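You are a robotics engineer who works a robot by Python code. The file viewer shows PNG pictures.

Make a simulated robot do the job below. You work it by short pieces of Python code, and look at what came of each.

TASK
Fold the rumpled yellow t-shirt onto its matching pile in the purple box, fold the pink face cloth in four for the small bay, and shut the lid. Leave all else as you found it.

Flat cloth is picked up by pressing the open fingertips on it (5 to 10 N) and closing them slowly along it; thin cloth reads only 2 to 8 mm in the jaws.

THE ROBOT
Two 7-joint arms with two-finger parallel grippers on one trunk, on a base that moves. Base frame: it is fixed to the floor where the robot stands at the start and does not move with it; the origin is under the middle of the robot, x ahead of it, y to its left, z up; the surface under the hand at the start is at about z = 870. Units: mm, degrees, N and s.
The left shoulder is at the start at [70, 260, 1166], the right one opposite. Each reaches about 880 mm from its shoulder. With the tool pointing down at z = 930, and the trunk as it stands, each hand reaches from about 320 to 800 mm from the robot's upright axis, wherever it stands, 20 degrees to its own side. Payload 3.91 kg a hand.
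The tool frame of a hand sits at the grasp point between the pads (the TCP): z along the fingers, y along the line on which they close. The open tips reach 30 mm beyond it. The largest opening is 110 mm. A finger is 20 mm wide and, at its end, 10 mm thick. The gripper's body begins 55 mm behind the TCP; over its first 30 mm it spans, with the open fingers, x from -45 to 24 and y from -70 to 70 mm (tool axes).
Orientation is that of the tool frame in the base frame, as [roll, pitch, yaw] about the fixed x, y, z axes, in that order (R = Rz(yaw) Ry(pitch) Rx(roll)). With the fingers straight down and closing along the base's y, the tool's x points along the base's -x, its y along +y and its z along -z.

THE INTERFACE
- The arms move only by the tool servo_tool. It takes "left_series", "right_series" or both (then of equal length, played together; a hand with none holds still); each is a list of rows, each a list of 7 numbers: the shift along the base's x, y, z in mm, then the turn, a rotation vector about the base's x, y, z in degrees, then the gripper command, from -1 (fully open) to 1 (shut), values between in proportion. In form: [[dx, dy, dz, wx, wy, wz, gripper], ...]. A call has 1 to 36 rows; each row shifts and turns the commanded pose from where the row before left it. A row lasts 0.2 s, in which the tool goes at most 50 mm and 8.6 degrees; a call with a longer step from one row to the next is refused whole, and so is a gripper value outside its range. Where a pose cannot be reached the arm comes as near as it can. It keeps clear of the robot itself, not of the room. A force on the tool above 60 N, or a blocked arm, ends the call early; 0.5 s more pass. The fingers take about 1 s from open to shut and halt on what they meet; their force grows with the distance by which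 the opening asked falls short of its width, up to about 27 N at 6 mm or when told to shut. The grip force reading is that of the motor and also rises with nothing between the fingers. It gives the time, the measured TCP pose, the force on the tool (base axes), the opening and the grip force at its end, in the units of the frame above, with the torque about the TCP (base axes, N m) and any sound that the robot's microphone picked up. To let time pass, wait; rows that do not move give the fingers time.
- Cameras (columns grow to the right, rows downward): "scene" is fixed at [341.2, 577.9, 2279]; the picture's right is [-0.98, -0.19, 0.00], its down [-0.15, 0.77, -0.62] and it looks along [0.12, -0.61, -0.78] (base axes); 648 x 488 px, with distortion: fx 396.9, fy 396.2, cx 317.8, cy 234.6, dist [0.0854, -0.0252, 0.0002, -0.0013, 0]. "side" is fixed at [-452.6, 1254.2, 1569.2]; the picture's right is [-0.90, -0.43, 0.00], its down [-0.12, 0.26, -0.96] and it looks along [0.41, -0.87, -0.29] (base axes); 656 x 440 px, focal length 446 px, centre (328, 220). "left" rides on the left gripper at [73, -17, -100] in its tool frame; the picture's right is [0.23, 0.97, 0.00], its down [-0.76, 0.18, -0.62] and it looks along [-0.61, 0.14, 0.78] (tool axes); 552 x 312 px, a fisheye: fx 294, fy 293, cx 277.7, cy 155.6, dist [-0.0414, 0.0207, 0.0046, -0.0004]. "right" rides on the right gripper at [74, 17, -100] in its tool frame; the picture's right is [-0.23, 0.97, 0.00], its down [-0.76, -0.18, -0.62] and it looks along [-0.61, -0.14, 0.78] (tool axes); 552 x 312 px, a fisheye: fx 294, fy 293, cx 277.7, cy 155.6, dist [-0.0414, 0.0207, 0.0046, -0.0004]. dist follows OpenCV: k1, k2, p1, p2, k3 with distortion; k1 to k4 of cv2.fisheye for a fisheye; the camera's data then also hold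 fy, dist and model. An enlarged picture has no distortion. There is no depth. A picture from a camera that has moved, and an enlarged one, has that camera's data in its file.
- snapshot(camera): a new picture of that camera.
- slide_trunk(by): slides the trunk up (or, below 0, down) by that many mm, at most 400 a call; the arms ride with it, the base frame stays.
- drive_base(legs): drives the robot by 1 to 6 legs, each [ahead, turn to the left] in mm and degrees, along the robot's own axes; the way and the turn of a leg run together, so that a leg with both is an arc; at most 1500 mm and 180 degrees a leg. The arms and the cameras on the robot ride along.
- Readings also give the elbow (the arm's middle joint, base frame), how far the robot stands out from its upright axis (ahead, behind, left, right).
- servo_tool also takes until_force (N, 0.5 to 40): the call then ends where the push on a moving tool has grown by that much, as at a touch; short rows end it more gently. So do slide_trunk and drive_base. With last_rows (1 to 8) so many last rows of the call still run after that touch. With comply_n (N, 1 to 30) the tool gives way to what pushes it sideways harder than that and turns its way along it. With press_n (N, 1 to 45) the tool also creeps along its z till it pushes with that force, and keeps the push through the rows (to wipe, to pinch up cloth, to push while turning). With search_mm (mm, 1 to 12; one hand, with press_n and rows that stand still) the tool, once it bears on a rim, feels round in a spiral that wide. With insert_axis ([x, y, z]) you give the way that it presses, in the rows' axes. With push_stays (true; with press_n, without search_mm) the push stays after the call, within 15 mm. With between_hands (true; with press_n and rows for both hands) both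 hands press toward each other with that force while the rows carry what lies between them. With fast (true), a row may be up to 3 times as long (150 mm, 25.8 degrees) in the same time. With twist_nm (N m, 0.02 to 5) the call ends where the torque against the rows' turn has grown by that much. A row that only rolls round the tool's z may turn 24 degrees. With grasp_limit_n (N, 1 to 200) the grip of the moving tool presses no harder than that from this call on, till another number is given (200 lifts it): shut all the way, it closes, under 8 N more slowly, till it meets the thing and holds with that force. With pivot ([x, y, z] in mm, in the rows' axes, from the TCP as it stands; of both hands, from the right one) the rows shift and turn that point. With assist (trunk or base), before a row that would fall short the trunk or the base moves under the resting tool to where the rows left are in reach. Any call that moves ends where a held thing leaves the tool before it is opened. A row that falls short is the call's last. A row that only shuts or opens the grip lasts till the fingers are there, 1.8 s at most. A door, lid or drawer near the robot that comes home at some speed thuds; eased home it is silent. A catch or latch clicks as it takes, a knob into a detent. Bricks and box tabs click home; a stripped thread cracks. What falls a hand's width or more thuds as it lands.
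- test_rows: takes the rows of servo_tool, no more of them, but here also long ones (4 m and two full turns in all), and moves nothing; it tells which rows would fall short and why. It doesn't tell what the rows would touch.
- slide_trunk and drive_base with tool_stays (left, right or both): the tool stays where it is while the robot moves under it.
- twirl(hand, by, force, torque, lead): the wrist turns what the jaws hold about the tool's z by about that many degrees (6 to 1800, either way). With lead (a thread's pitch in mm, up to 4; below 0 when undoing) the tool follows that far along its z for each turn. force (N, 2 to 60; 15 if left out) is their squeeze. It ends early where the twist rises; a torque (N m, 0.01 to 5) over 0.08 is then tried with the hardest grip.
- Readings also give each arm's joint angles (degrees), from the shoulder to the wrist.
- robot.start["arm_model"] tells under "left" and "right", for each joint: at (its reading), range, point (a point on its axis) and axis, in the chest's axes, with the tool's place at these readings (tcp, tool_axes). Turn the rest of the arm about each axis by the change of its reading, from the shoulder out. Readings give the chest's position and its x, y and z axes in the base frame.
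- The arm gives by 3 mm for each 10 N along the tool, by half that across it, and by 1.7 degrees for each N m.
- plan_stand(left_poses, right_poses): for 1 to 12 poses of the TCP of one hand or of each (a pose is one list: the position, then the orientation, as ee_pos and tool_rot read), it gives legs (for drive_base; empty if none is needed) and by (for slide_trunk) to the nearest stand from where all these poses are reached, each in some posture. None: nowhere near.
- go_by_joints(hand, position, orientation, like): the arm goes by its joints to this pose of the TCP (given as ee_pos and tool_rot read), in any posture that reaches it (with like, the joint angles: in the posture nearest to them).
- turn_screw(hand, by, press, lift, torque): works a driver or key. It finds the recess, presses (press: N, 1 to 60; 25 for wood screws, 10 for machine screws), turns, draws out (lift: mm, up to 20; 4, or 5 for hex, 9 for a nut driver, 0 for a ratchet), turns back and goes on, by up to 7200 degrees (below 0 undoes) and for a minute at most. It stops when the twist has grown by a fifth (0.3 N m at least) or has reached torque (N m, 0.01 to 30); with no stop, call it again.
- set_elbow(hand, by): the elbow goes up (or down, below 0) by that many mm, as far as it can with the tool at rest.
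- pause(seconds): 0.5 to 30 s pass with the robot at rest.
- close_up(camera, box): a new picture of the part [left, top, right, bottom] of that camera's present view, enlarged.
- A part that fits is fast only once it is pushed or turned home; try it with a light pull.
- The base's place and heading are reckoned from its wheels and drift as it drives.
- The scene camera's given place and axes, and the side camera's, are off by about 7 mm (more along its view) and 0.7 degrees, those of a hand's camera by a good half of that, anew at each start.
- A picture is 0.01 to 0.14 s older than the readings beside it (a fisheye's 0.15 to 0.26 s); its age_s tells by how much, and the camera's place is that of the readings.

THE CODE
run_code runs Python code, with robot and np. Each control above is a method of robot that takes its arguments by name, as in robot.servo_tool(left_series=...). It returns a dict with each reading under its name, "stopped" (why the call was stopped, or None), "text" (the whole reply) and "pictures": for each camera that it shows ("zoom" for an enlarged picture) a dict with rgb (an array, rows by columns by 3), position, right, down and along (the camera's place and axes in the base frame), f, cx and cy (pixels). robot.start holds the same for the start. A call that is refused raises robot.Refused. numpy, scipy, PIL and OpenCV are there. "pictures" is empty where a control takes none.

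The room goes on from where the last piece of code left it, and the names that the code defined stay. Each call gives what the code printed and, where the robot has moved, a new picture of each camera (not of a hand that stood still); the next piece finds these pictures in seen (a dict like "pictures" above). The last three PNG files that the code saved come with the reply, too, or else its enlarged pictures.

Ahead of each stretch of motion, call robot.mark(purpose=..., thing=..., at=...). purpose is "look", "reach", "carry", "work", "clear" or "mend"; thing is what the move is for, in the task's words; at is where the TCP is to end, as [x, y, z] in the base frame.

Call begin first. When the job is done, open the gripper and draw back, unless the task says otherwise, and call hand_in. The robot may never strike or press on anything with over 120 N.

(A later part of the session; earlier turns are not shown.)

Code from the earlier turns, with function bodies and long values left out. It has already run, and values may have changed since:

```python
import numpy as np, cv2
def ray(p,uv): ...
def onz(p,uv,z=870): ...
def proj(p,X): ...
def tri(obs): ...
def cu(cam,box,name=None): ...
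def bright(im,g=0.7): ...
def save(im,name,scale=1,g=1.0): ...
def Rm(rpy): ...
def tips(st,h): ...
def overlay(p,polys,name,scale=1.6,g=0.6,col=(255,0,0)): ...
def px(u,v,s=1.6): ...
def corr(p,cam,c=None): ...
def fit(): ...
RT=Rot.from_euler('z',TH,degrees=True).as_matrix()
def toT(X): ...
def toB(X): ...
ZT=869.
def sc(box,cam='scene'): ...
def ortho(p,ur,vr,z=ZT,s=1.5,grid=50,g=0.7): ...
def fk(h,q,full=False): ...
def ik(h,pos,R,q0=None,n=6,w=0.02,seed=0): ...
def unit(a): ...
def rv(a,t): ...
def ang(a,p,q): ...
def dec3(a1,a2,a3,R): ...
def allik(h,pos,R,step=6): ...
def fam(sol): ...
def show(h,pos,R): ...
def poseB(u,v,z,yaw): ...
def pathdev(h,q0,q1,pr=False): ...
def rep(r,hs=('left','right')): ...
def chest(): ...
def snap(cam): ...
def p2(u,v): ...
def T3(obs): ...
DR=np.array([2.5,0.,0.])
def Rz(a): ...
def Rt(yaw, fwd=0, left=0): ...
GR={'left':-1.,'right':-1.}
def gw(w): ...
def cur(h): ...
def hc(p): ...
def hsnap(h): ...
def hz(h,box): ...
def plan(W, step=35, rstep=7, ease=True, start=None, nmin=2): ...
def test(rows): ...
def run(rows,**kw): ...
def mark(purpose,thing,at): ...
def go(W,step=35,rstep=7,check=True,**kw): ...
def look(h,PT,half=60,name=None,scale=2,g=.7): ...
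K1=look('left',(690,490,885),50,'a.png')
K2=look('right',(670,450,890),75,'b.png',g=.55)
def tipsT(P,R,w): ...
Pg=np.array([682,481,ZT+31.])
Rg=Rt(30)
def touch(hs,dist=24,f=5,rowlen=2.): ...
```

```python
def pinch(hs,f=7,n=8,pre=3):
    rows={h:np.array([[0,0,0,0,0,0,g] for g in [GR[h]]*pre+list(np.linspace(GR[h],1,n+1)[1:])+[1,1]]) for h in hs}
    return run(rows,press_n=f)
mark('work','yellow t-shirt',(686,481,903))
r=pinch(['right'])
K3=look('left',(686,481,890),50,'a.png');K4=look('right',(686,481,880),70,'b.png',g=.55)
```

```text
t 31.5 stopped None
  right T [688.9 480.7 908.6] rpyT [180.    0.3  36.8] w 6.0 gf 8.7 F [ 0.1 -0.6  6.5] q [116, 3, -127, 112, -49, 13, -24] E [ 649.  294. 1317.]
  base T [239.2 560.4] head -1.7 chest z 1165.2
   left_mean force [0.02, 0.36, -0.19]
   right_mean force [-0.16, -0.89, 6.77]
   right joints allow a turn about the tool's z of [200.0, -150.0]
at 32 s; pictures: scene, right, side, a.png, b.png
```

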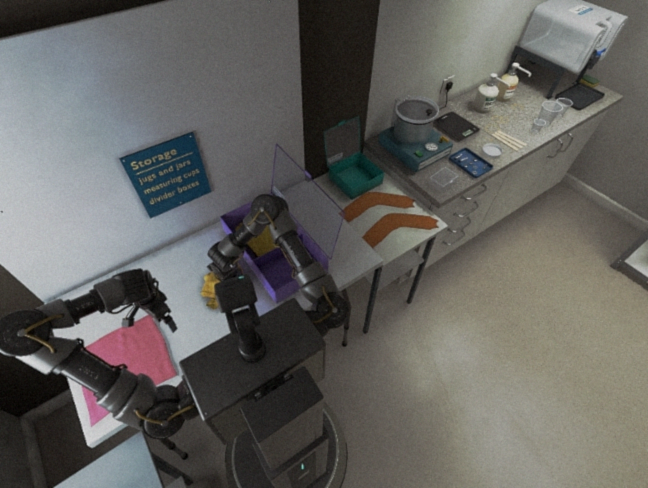

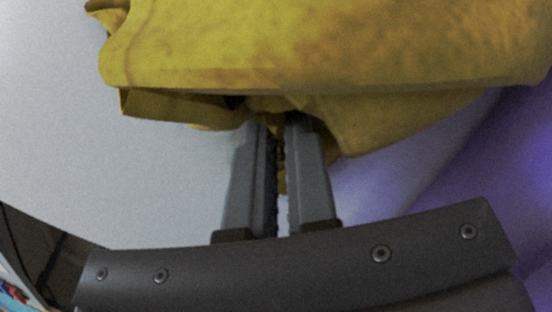

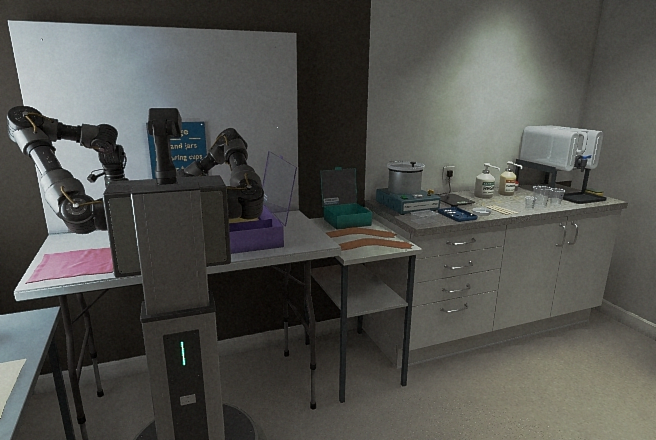

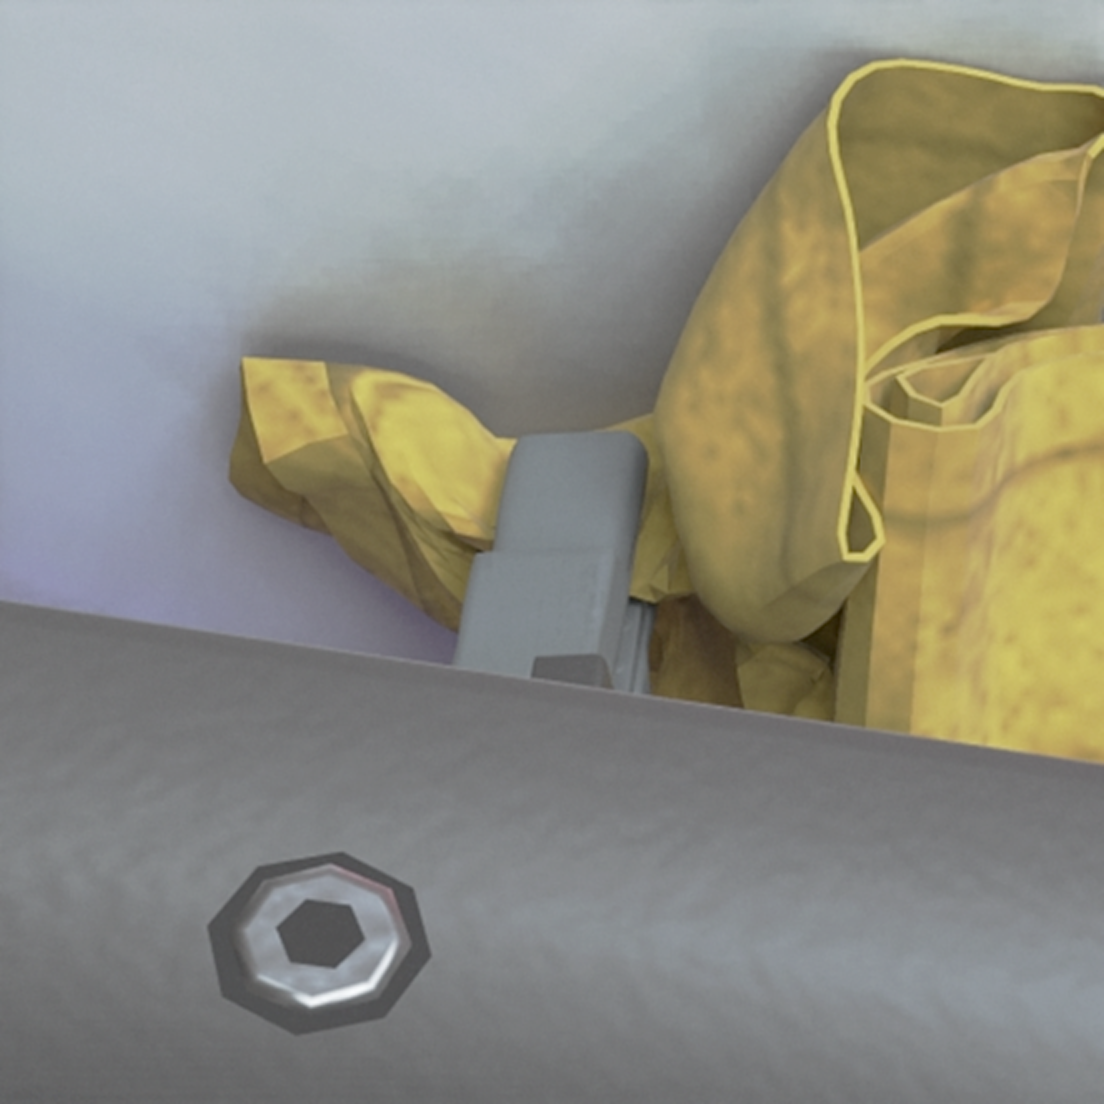

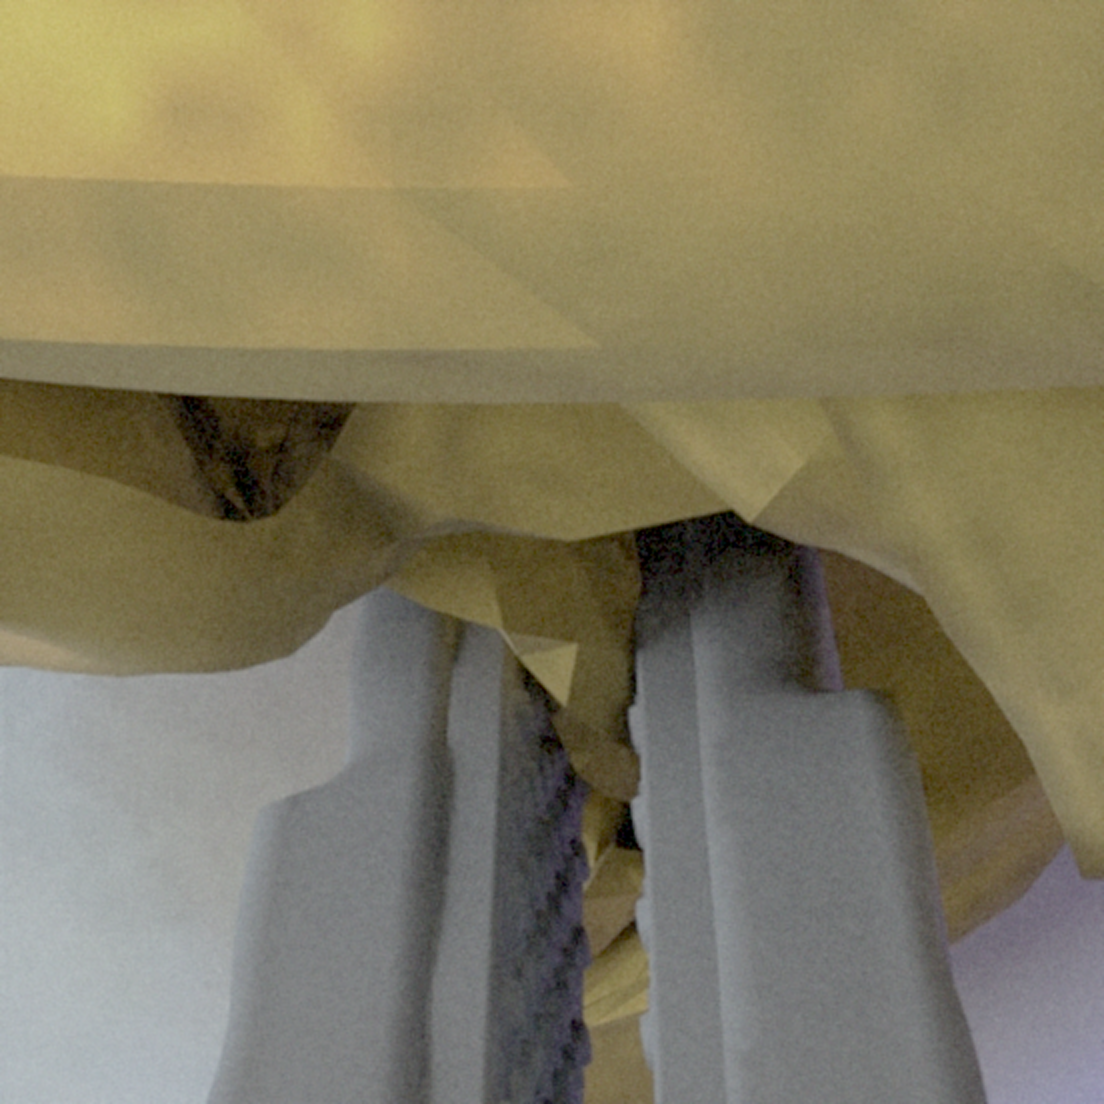

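```python
def toC(P,R,dz=0):
    c,Cx=chest(); return Cx.T@(toB(np.array(P,float)+DR)-c-[0,0,dz]),Cx.T@RT@R
def showT(h,P,R,dz=0):
    p,Rc_=toC(P,R,dz); sol=allik(h,p,Rc_); t=''
    for k,v in sorted(fam(sol).items()):
        if k[0]=='B': continue
        v=np.array(v);b=v[v[:,7].argmax()]
        t+=f' | {k} sw{v[:,8].min():.0f}..{v[:,8].max():.0f} mg{b[7]:.0f} q{np.round(b[:7]).astype(int).tolist()} Ez{b[11]+chest()[0][2]+dz:.0f}'
    print(h,P,np.round(R[:,2],2).tolist(),dz,t)
for dz in(0,150):
  for fw,lf in((0,0),(0,30),(25,25)):
    showT('right',(720,560,1400),Rt(-90,fw,lf),dz)
  for lf in(-45,-70,-90):
    showT('left',(720,620,1180),Rt(90,0,lf),dz)
rows=plan({'right':[((695,500,1050),None,1),((715,550,1400),Rt(-90,0,20),1)]});test(rows)
```

```text
right (720, 560, 1400) [-0.0, -0.0, -1.0] 0 
right (720, 560, 1400) [-0.0, 0.5, -0.87] 0  | Aup sw-177..177 mg12 q[150, -7, -122, 45, -72, 87, 66] Ez1479
right (720, 560, 1400) [0.41, 0.41, -0.82] 0  | Aup sw-178..176 mg17 q[153, 4, -102, 71, -64, 45, 87] Ez1501
left (720, 620, 1180) [0.0, -0.71, -0.71] 0  | Aup sw78..162 mg37 q[120, 32, -90, 107, -46, 30, 102] Ez1335
left (720, 620, 1180) [0.0, -0.94, -0.34] 0  | Aup sw49..157 mg31 q[89, 39, -57, 113, -48, 21, 96] Ez1179
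left (720, 620, 1180) [0.0, -1.0, -0.0] 0  | Adn sw159..159 mg0 q[132, 15, -147, 116, 53, -1, 111] Ez1394 | Aup sw27..153 mg28 q[61, 31, -24, 116, -55, 17, 85] Ez1029
right (720, 560, 1400) [-0.0, -0.0, -1.0] 150  | Aup sw-174..180 mg8 q[147, -15, -126, 65, -73, 71, 70] Ez1608
right (720, 560, 1400) [-0.0, 0.5, -0.87] 150  | Aup sw-178..176 mg32 q[137, 9, -102, 84, -48, 49, 101] Ez1586
right (720, 560, 1400) [0.41, 0.41, -0.82] 150  | Aup sw-176..178 mg28 q[142, 10, -99, 102, -54, 21, 106] Ez1609
left (720, 620, 1180) [0.0, -0.71, -0.71] 150  | Aup sw70..160 mg30 q[96, 34, -84, 114, -51, 12, 90] Ez1356
left (720, 620, 1180) [0.0, -0.94, -0.34] 150  | Aup sw42..156 mg30 q[63, 38, -48, 114, -54, 13, 75] Ez1193
left (720, 620, 1180) [0.0, -1.0, -0.0] 150  | Aup sw25..157 mg34 q[48, 34, -36, 110, -45, 20, 65] Ez1117
test 24 rows: every row is in reach
at 32 s; pictures: scene, side
```

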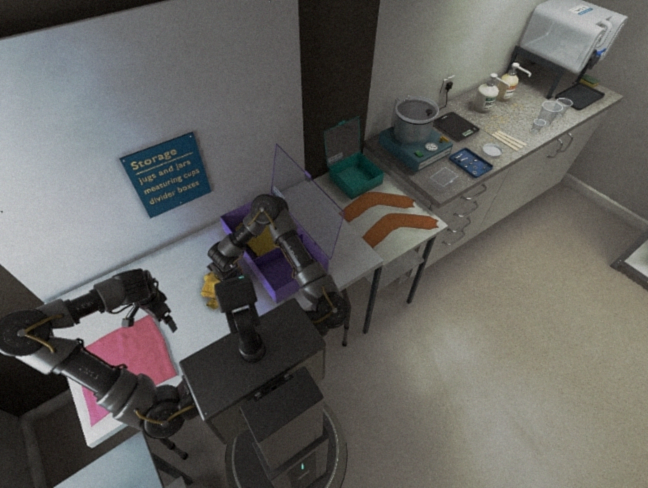

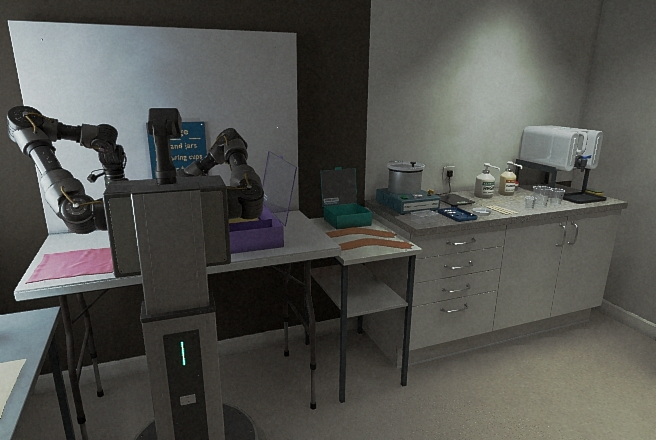

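```python
mark('work','yellow t-shirt',(720,560,1410))
r=go({'right':[((695,500,1050),None,1),((720,560,1410),Rt(-90,10,25),1)],
      'left':[((650,790,1130),Rt(105,0,-15),-1),((720,880,1180),Rt(90,0,-60),-1)]},step=30)
HL=hsnap('left');save(np.rot90(HL['rgb'],2),'a.png',2,.7)
K5=look('scene',(720,570,1150),70,'b.png',1.6)
```

```text
test 25 rows: every row is in reach
t 37.2 stopped None
  right T [ 722.1  560.3 1407.6] rpyT [-169.    24.7  -87.5] w 4.3 gf 27.7 F [ 0.4  0.3 -1. ] q [153, 0, -112, 58, -71, 68, 73] E [ 484.  326. 1497.]
  left T [ 722.8  879.9 1179.7] rpyT [180.   60.   90.1] w 109.9 gf 0.0 F [-0.3  0.4  0.1] q [129, 70, -111, 101, -47, 60, 68] E [ 455. 1161. 1256.]
  base T [239.2 560.4] head -1.7 chest z 1165.4
   left joints allow a turn about the tool's z of [250.0, -110.0]
   right joints allow a turn about the tool's z of [110.0, -310.0]
at 39 s; pictures: scene, right, left, side, a.png, b.png
```

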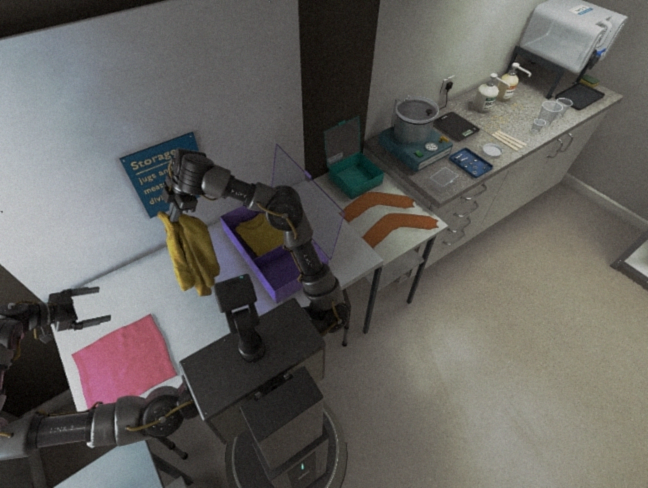

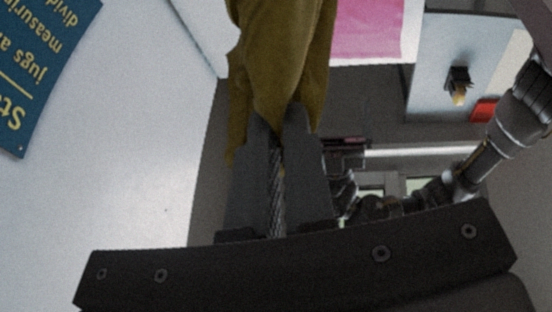

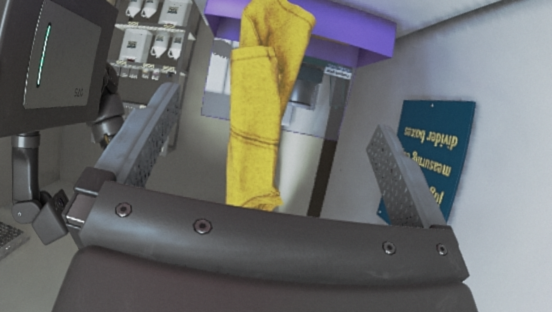

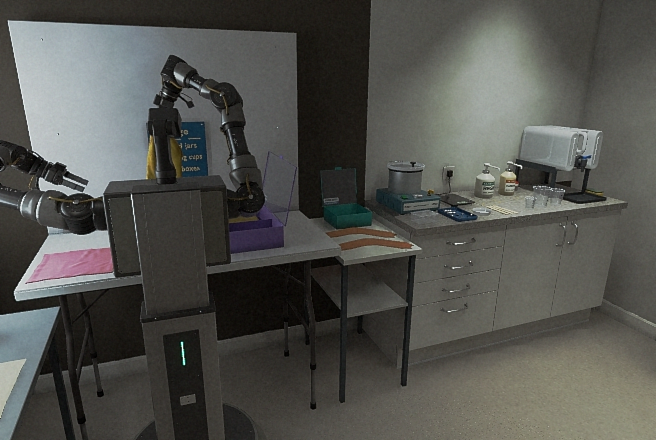

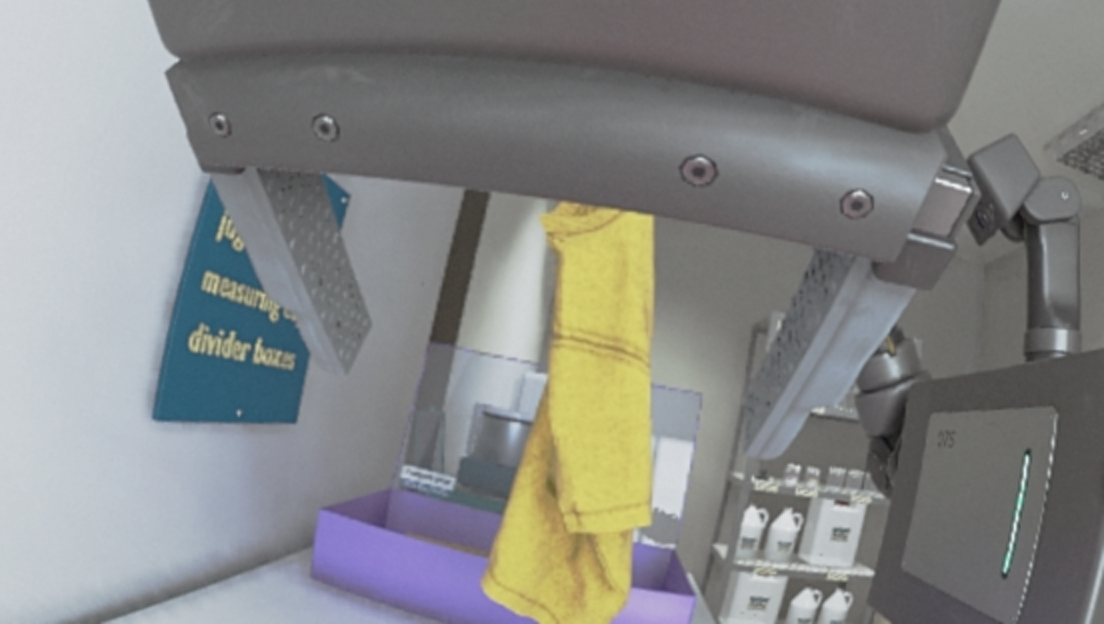

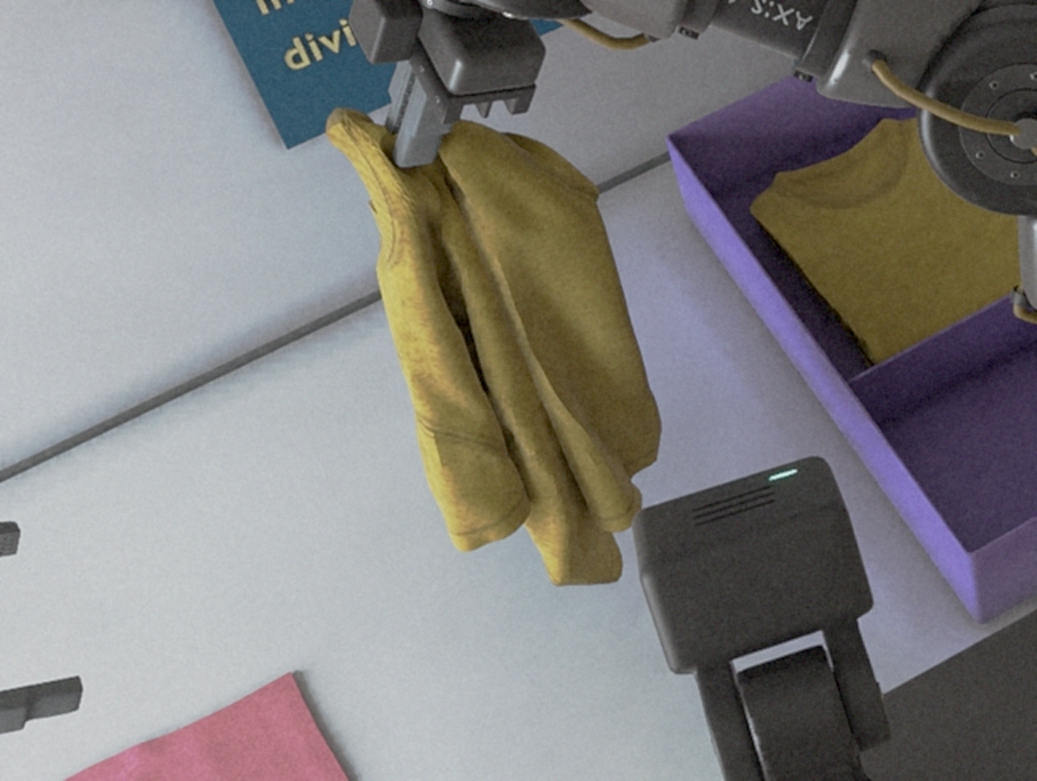

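```python
L1=hz('left',[195,90,335,230]); save(np.rot90(L1['rgb'],2),'a.png',2,1.3)
L2=sc([145,200,215,270]); save(L2['rgb'],'b.png',1.8,.8)
L3=sc([130,100,210,190],'side'); save(L3['rgb'],'c.png',1.6,.7)
```

```text
at 40 s; pictures: a.png, b.png, c.png
```

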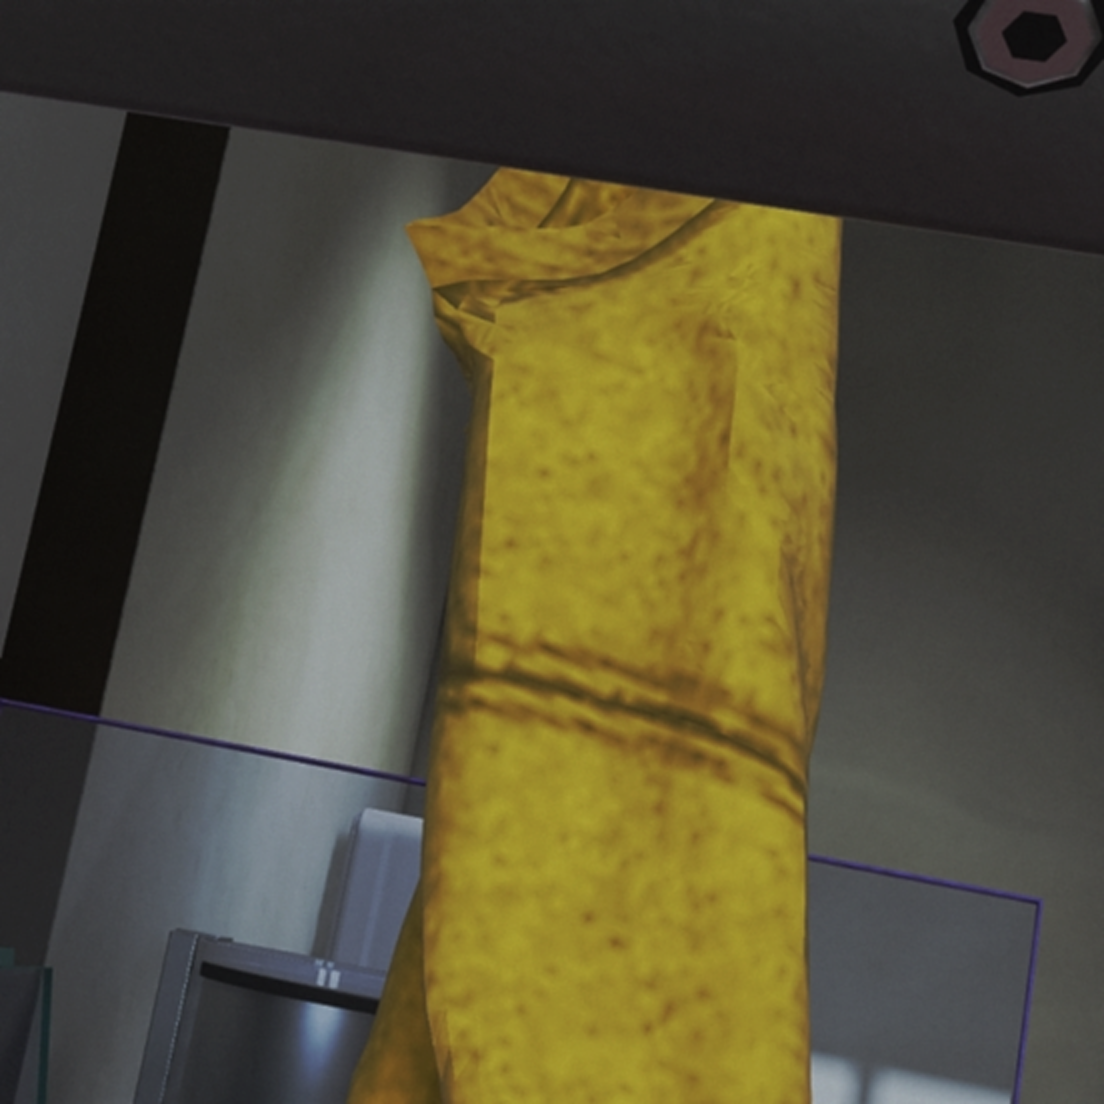

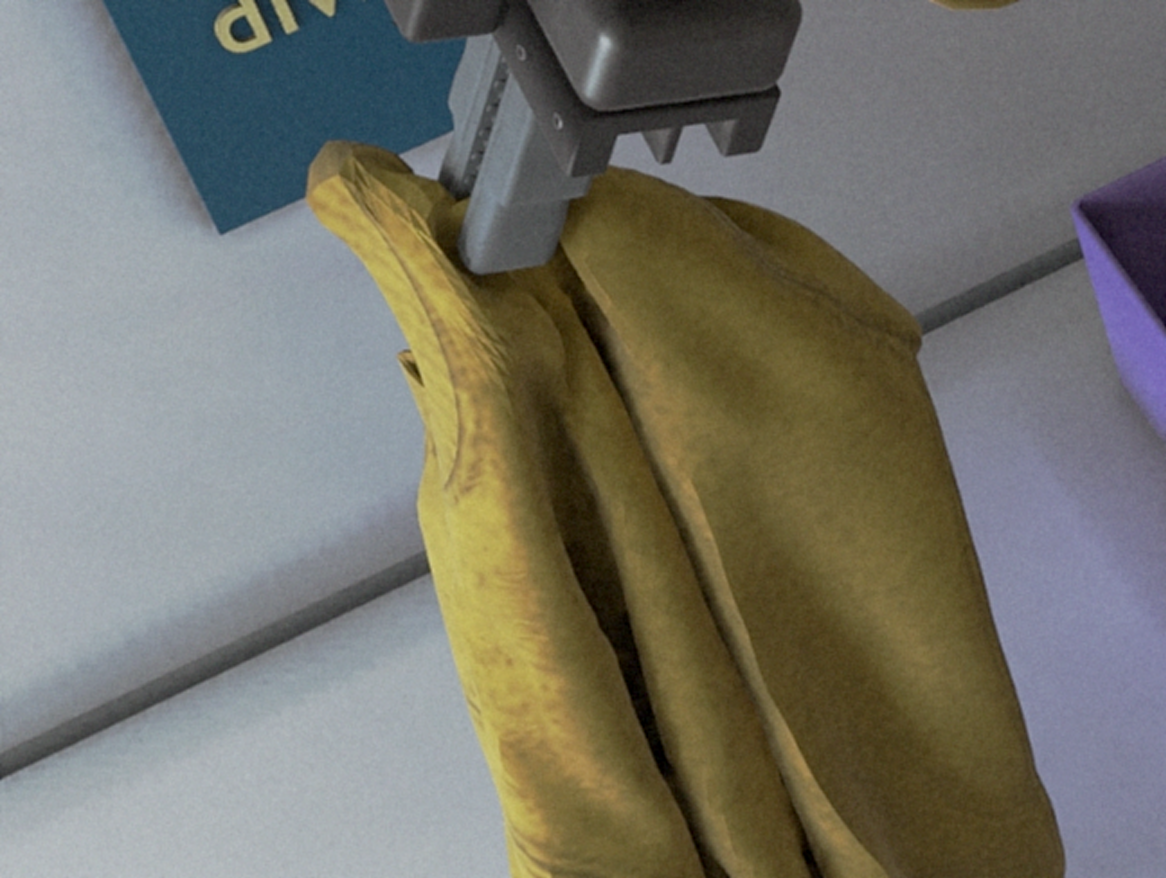

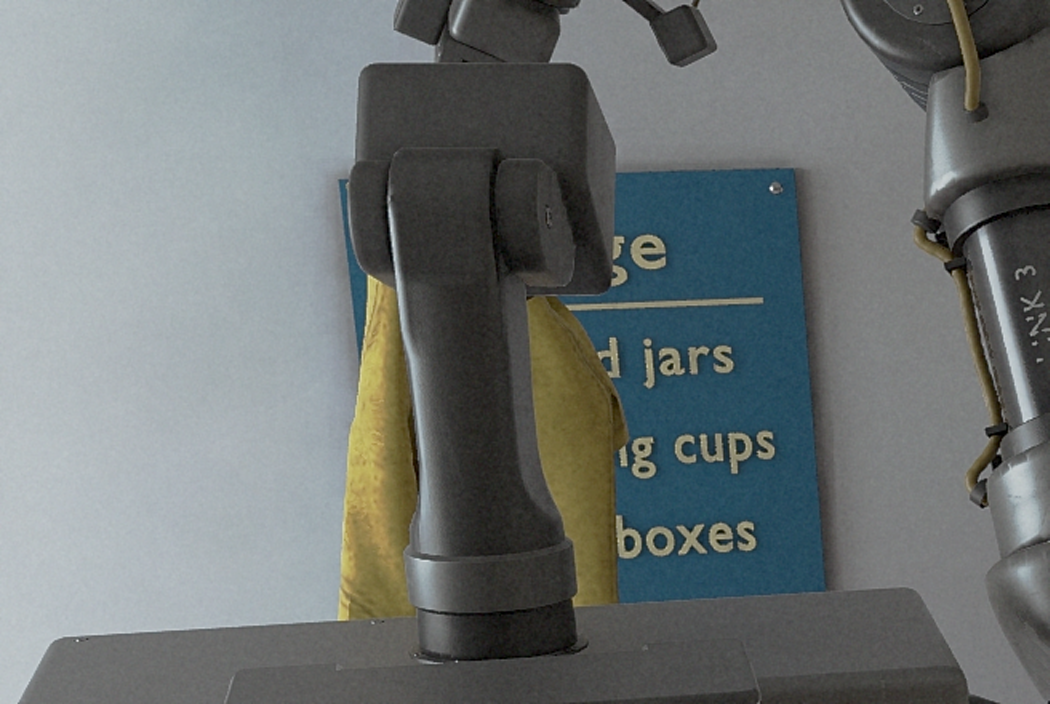

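```python
def fl(u,v,n=1103): return p2(n-u,n-v)
def onv(p,uv,v,ax=1):
    d=toT(ray(p,uv));o=toT(p['position']);return o+d*((v-o[ax])/d[:,ax])[:,None]
print('neck tip',T3([(L1,fl(407,222)),(L2,px(398,352,1.8))]))
print('neck low',T3([(L1,fl(470,360)),(L2,px(418,500,1.8))]))
print('armhole far',T3([(L1,fl(440,680)),(K5,px(419,420))]))
print('armhole near',T3([(L1,fl(806,790)),(K5,px(500,445))]))
def flL(u,v): return p2(1103-u,623-v)
print('cuff far',T3([(HL,flL(568,531)),(K5,px(462,550))]))
print('cuff near',T3([(HL,flL(650,524)),(K5,px(528,515))]))
print('hem',T3([(HL,flL(483,585)),(K5,px(560,584))]))
print(onv(L1,[fl(407,222),fl(435,290),fl(470,370),fl(455,520),fl(440,680),fl(835,450)],605))
print('tip R',cur('right')[0]+cur('right')[1][:,2]*30)
```

```text
neck tip (array([ 781.4,  598. , 1294.9]), [0.3, 0.3])
neck low (array([ 761. ,  610.6, 1265.6]), [0.9, 0.9])
armhole far (array([ 734.3,  631.7, 1189.6]), [22.7, 22.7])
armhole near (array([ 676.1,  595.9, 1192.4]), [12.7, 12.7])
cuff far (array([ 702.8,  639.4, 1076.5]), [12.1, 12.1])
cuff near (array([ 665.3,  599.1, 1095.6]), [8.1, 8.1])
hem (array([733. , 593. , 994.4]), [40.0, 40.0])
[[ 779.9  605.  1292.5]
 [ 771.8  605.  1280.1]
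 [ 762.1  605.  1265.8]
 [ 759.2  605.  1236.8]
 [ 756.   605.  1206.6]
 [ 692.2  605.  1262.3]]
tip R [ 724.8  572.8 1380.8]
at 40 s; pictures: none, as the robot has not moved
```

```python
mark('reach','yellow t-shirt',(700,760,1270))
r=go({'right':[((720,560,1410),Rt(-10,10,25),1)],'left':[((700,760,1270),Rt(90,0,-72),gw(50))]},step=25,rstep=6)
HL=hsnap('left')
L1=look('left',(700,612,1250),100);save(np.rot90(L1['rgb'],2),'a.png',2,1.1)
L2=look('scene',(710,590,1240),42,'b.png',1.8,.8)
HR=hsnap('right');save(HR['rgb'],'c.png',2,.6)
```

```text
test 15 rows: every row is in reach
t 44.1 stopped None
  right T [ 722.9  560.7 1410. ] rpyT [-153.8   -5.1  -11.5] w 4.3 gf 27.2 F [ 0.3  0.3 -1.3] q [158, 2, -123, 67, -39, 72, 18] E [ 460.  305. 1509.]
  left T [ 702.7  760.1 1269.8] rpyT [-179.1   72.1   90.8] w 49.2 gf 0.2 F [-0.1  0.1  0. ] q [121, 65, -95, 112, -22, 48, 101] E [ 486. 1146. 1258.]
  base T [239.2 560.4] head -1.7 chest z 1165.2
   left joints allow a turn about the tool's z of [280.0, -70.0]
   right joints allow a turn about the tool's z of [190.0, -230.0]
at 46 s; pictures: scene, right, left, side, a.png, b.png, c.png
```

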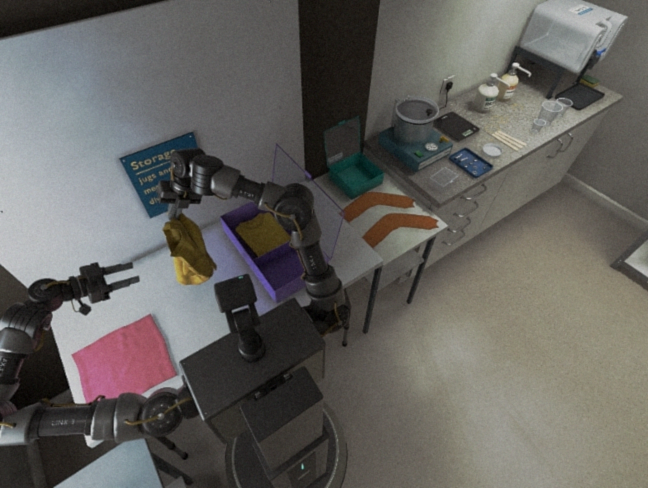

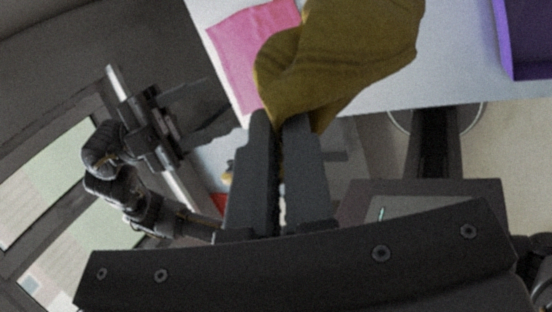

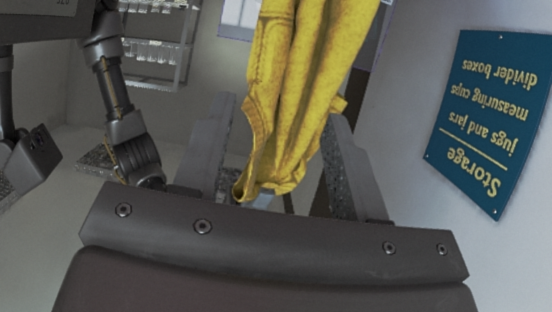

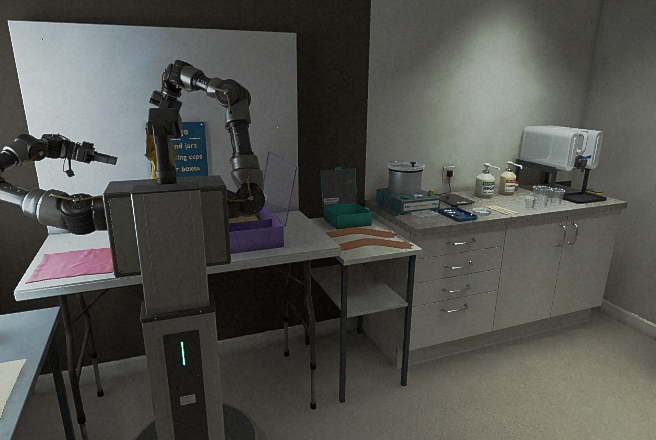

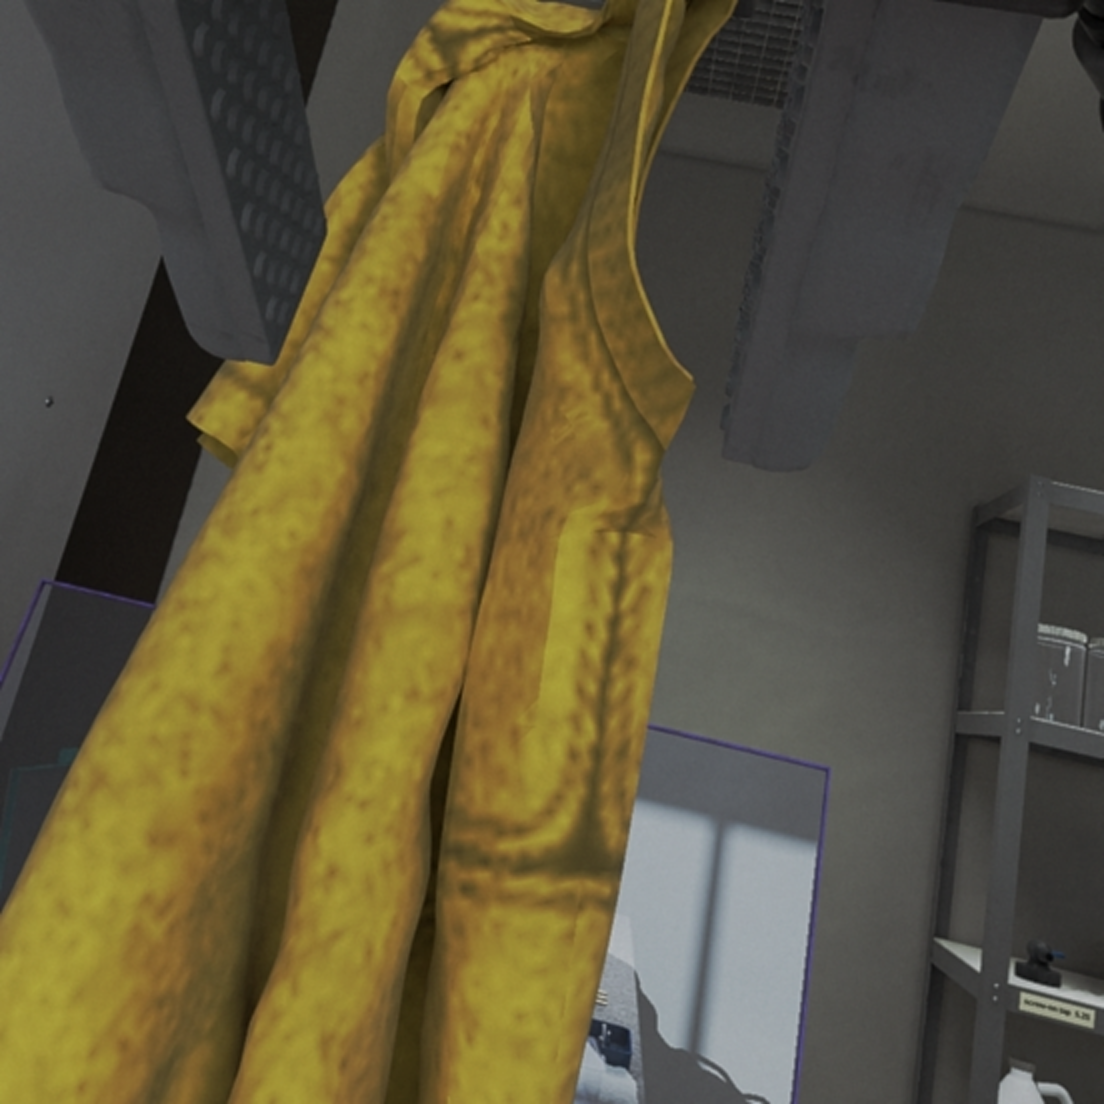

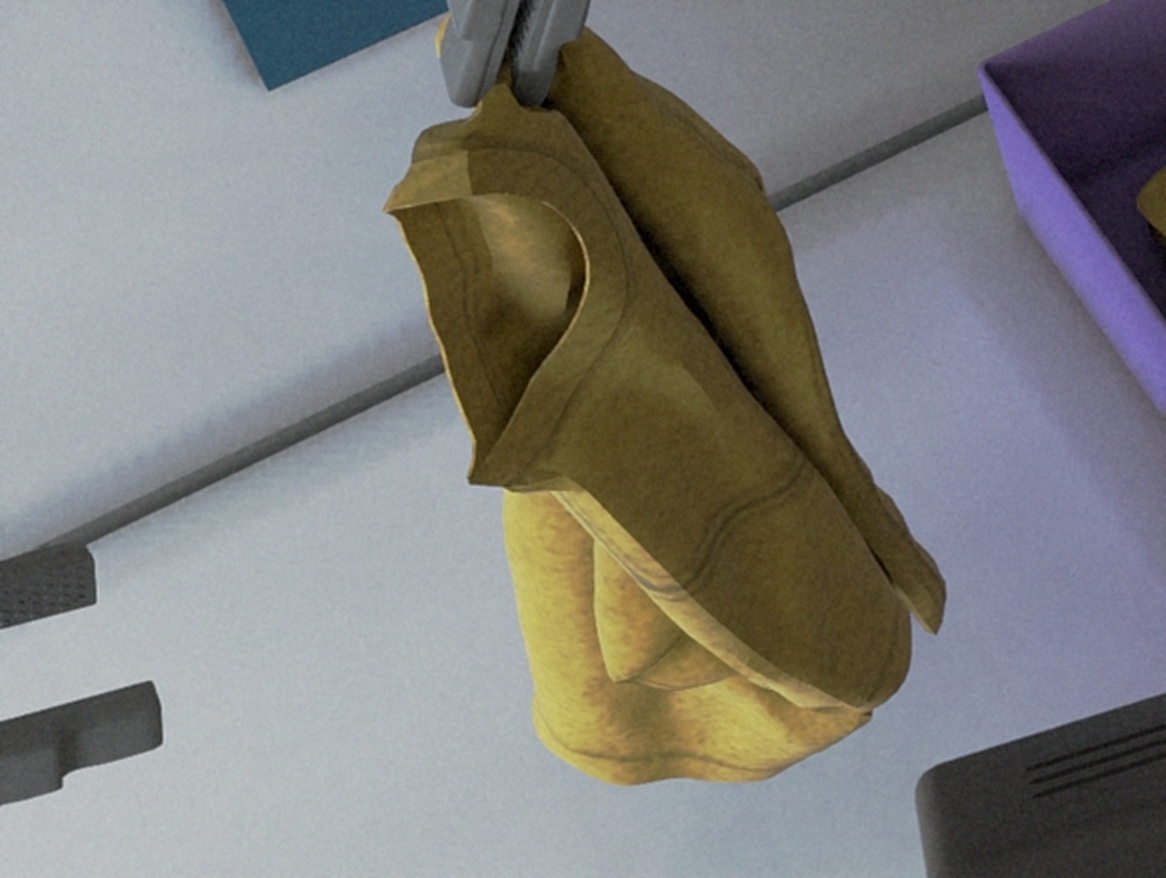

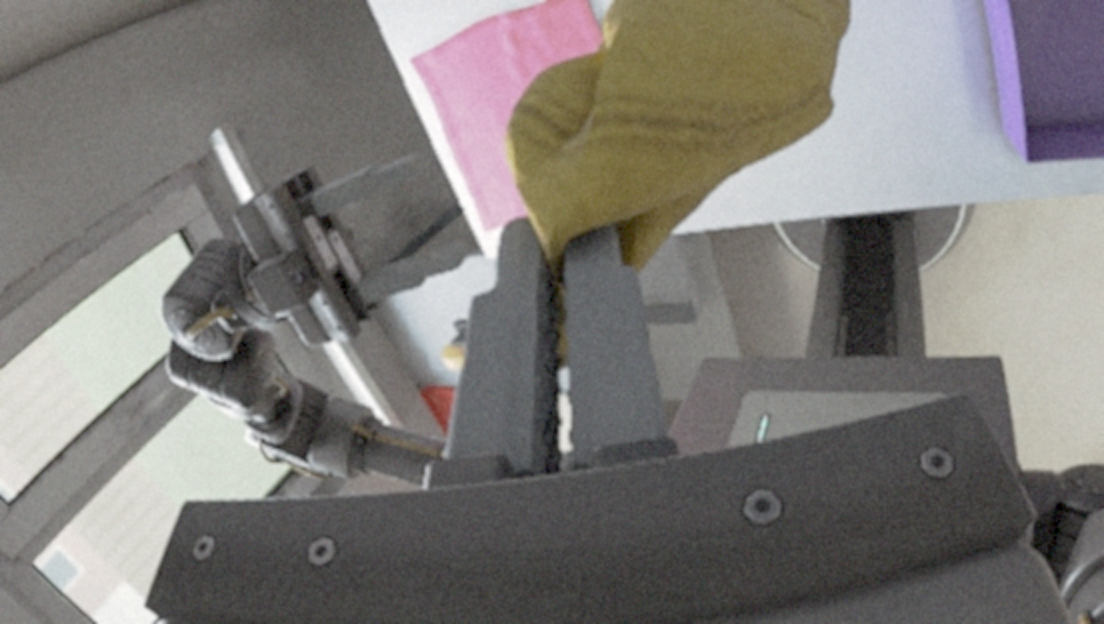

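```python
nt=T3([(L1,fl(693,380)),(L2,px(472,484,1.8))]);stp=T3([(L1,fl(590,865)),(L2,px(672,595,1.8))]);s0=T3([(L1,fl(622,545)),(L2,px(572,494,1.8))])
print(nt,stp,s0)
print('first neck tip',T3([(L2,px(385,210,1.8)),(HL,p2(478,405))]))
print('back panel edge',T3([(L1,fl(440,860)),(L2,px(620,570,1.8))]))
print(onv(L1,[fl(440,860),fl(470,680),fl(660,680),fl(400,680)],590))
print(onv(L1,[fl(440,860),fl(470,680),fl(660,680),fl(400,680)],560))
```

```text
(array([ 677.1,  625.7, 1285.8]), [2.0, 2.0]) (array([ 677.8,  587.2, 1197.4]), [3.8, 3.8]) (array([ 683.6,  601.4, 1255.5]), [3.3, 3.3])
first neck tip (array([ 692. ,  613.6, 1387.6]), [0.9, 0.9])
back panel edge (array([ 703.4,  596.7, 1191.5]), [6.1, 6.1])
[[ 708.8  590.  1194.4]
 [ 710.6  590.  1226.8]
 [ 674.   590.  1235. ]
 [ 724.3  590.  1223.8]]
[[ 711.5  560.  1190.8]
 [ 713.6  560.  1226.5]
 [ 673.1  560.  1235.6]
 [ 728.6  560.  1223.2]]
at 46 s; pictures: none, as the robot has not moved
```

```python
mark('reach','yellow t-shirt',(689,599,1228))
r=go({'left':[((689,670,1250),Rt(90,0,-72),gw(46)),((689,599,1228),None,None)]},step=22)
L1=look('left',(689,580,1222),90);save(np.rot90(L1['rgb'],2),'a.png',2,1.0)
L2=look('scene',(700,590,1240),42,'b.png',1.8,.7)
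```

```text
test 10 rows: every row is in reach
t 48.1 stopped None
  left T [ 691.9  598.4 1228. ] rpyT [178.5  71.9  88.5] w 46.3 gf 0.0 F [-0.4  0.1  0. ] q [114, 47, -94, 121, -15, 20, 106] E [ 580. 1068. 1279.]
  base T [239.2 560.4] head -1.7 chest z 1165.3
   left joints allow a turn about the tool's z of [280.0, -60.0]
at 51 s; pictures: scene, left, side, a.png, b.png
```

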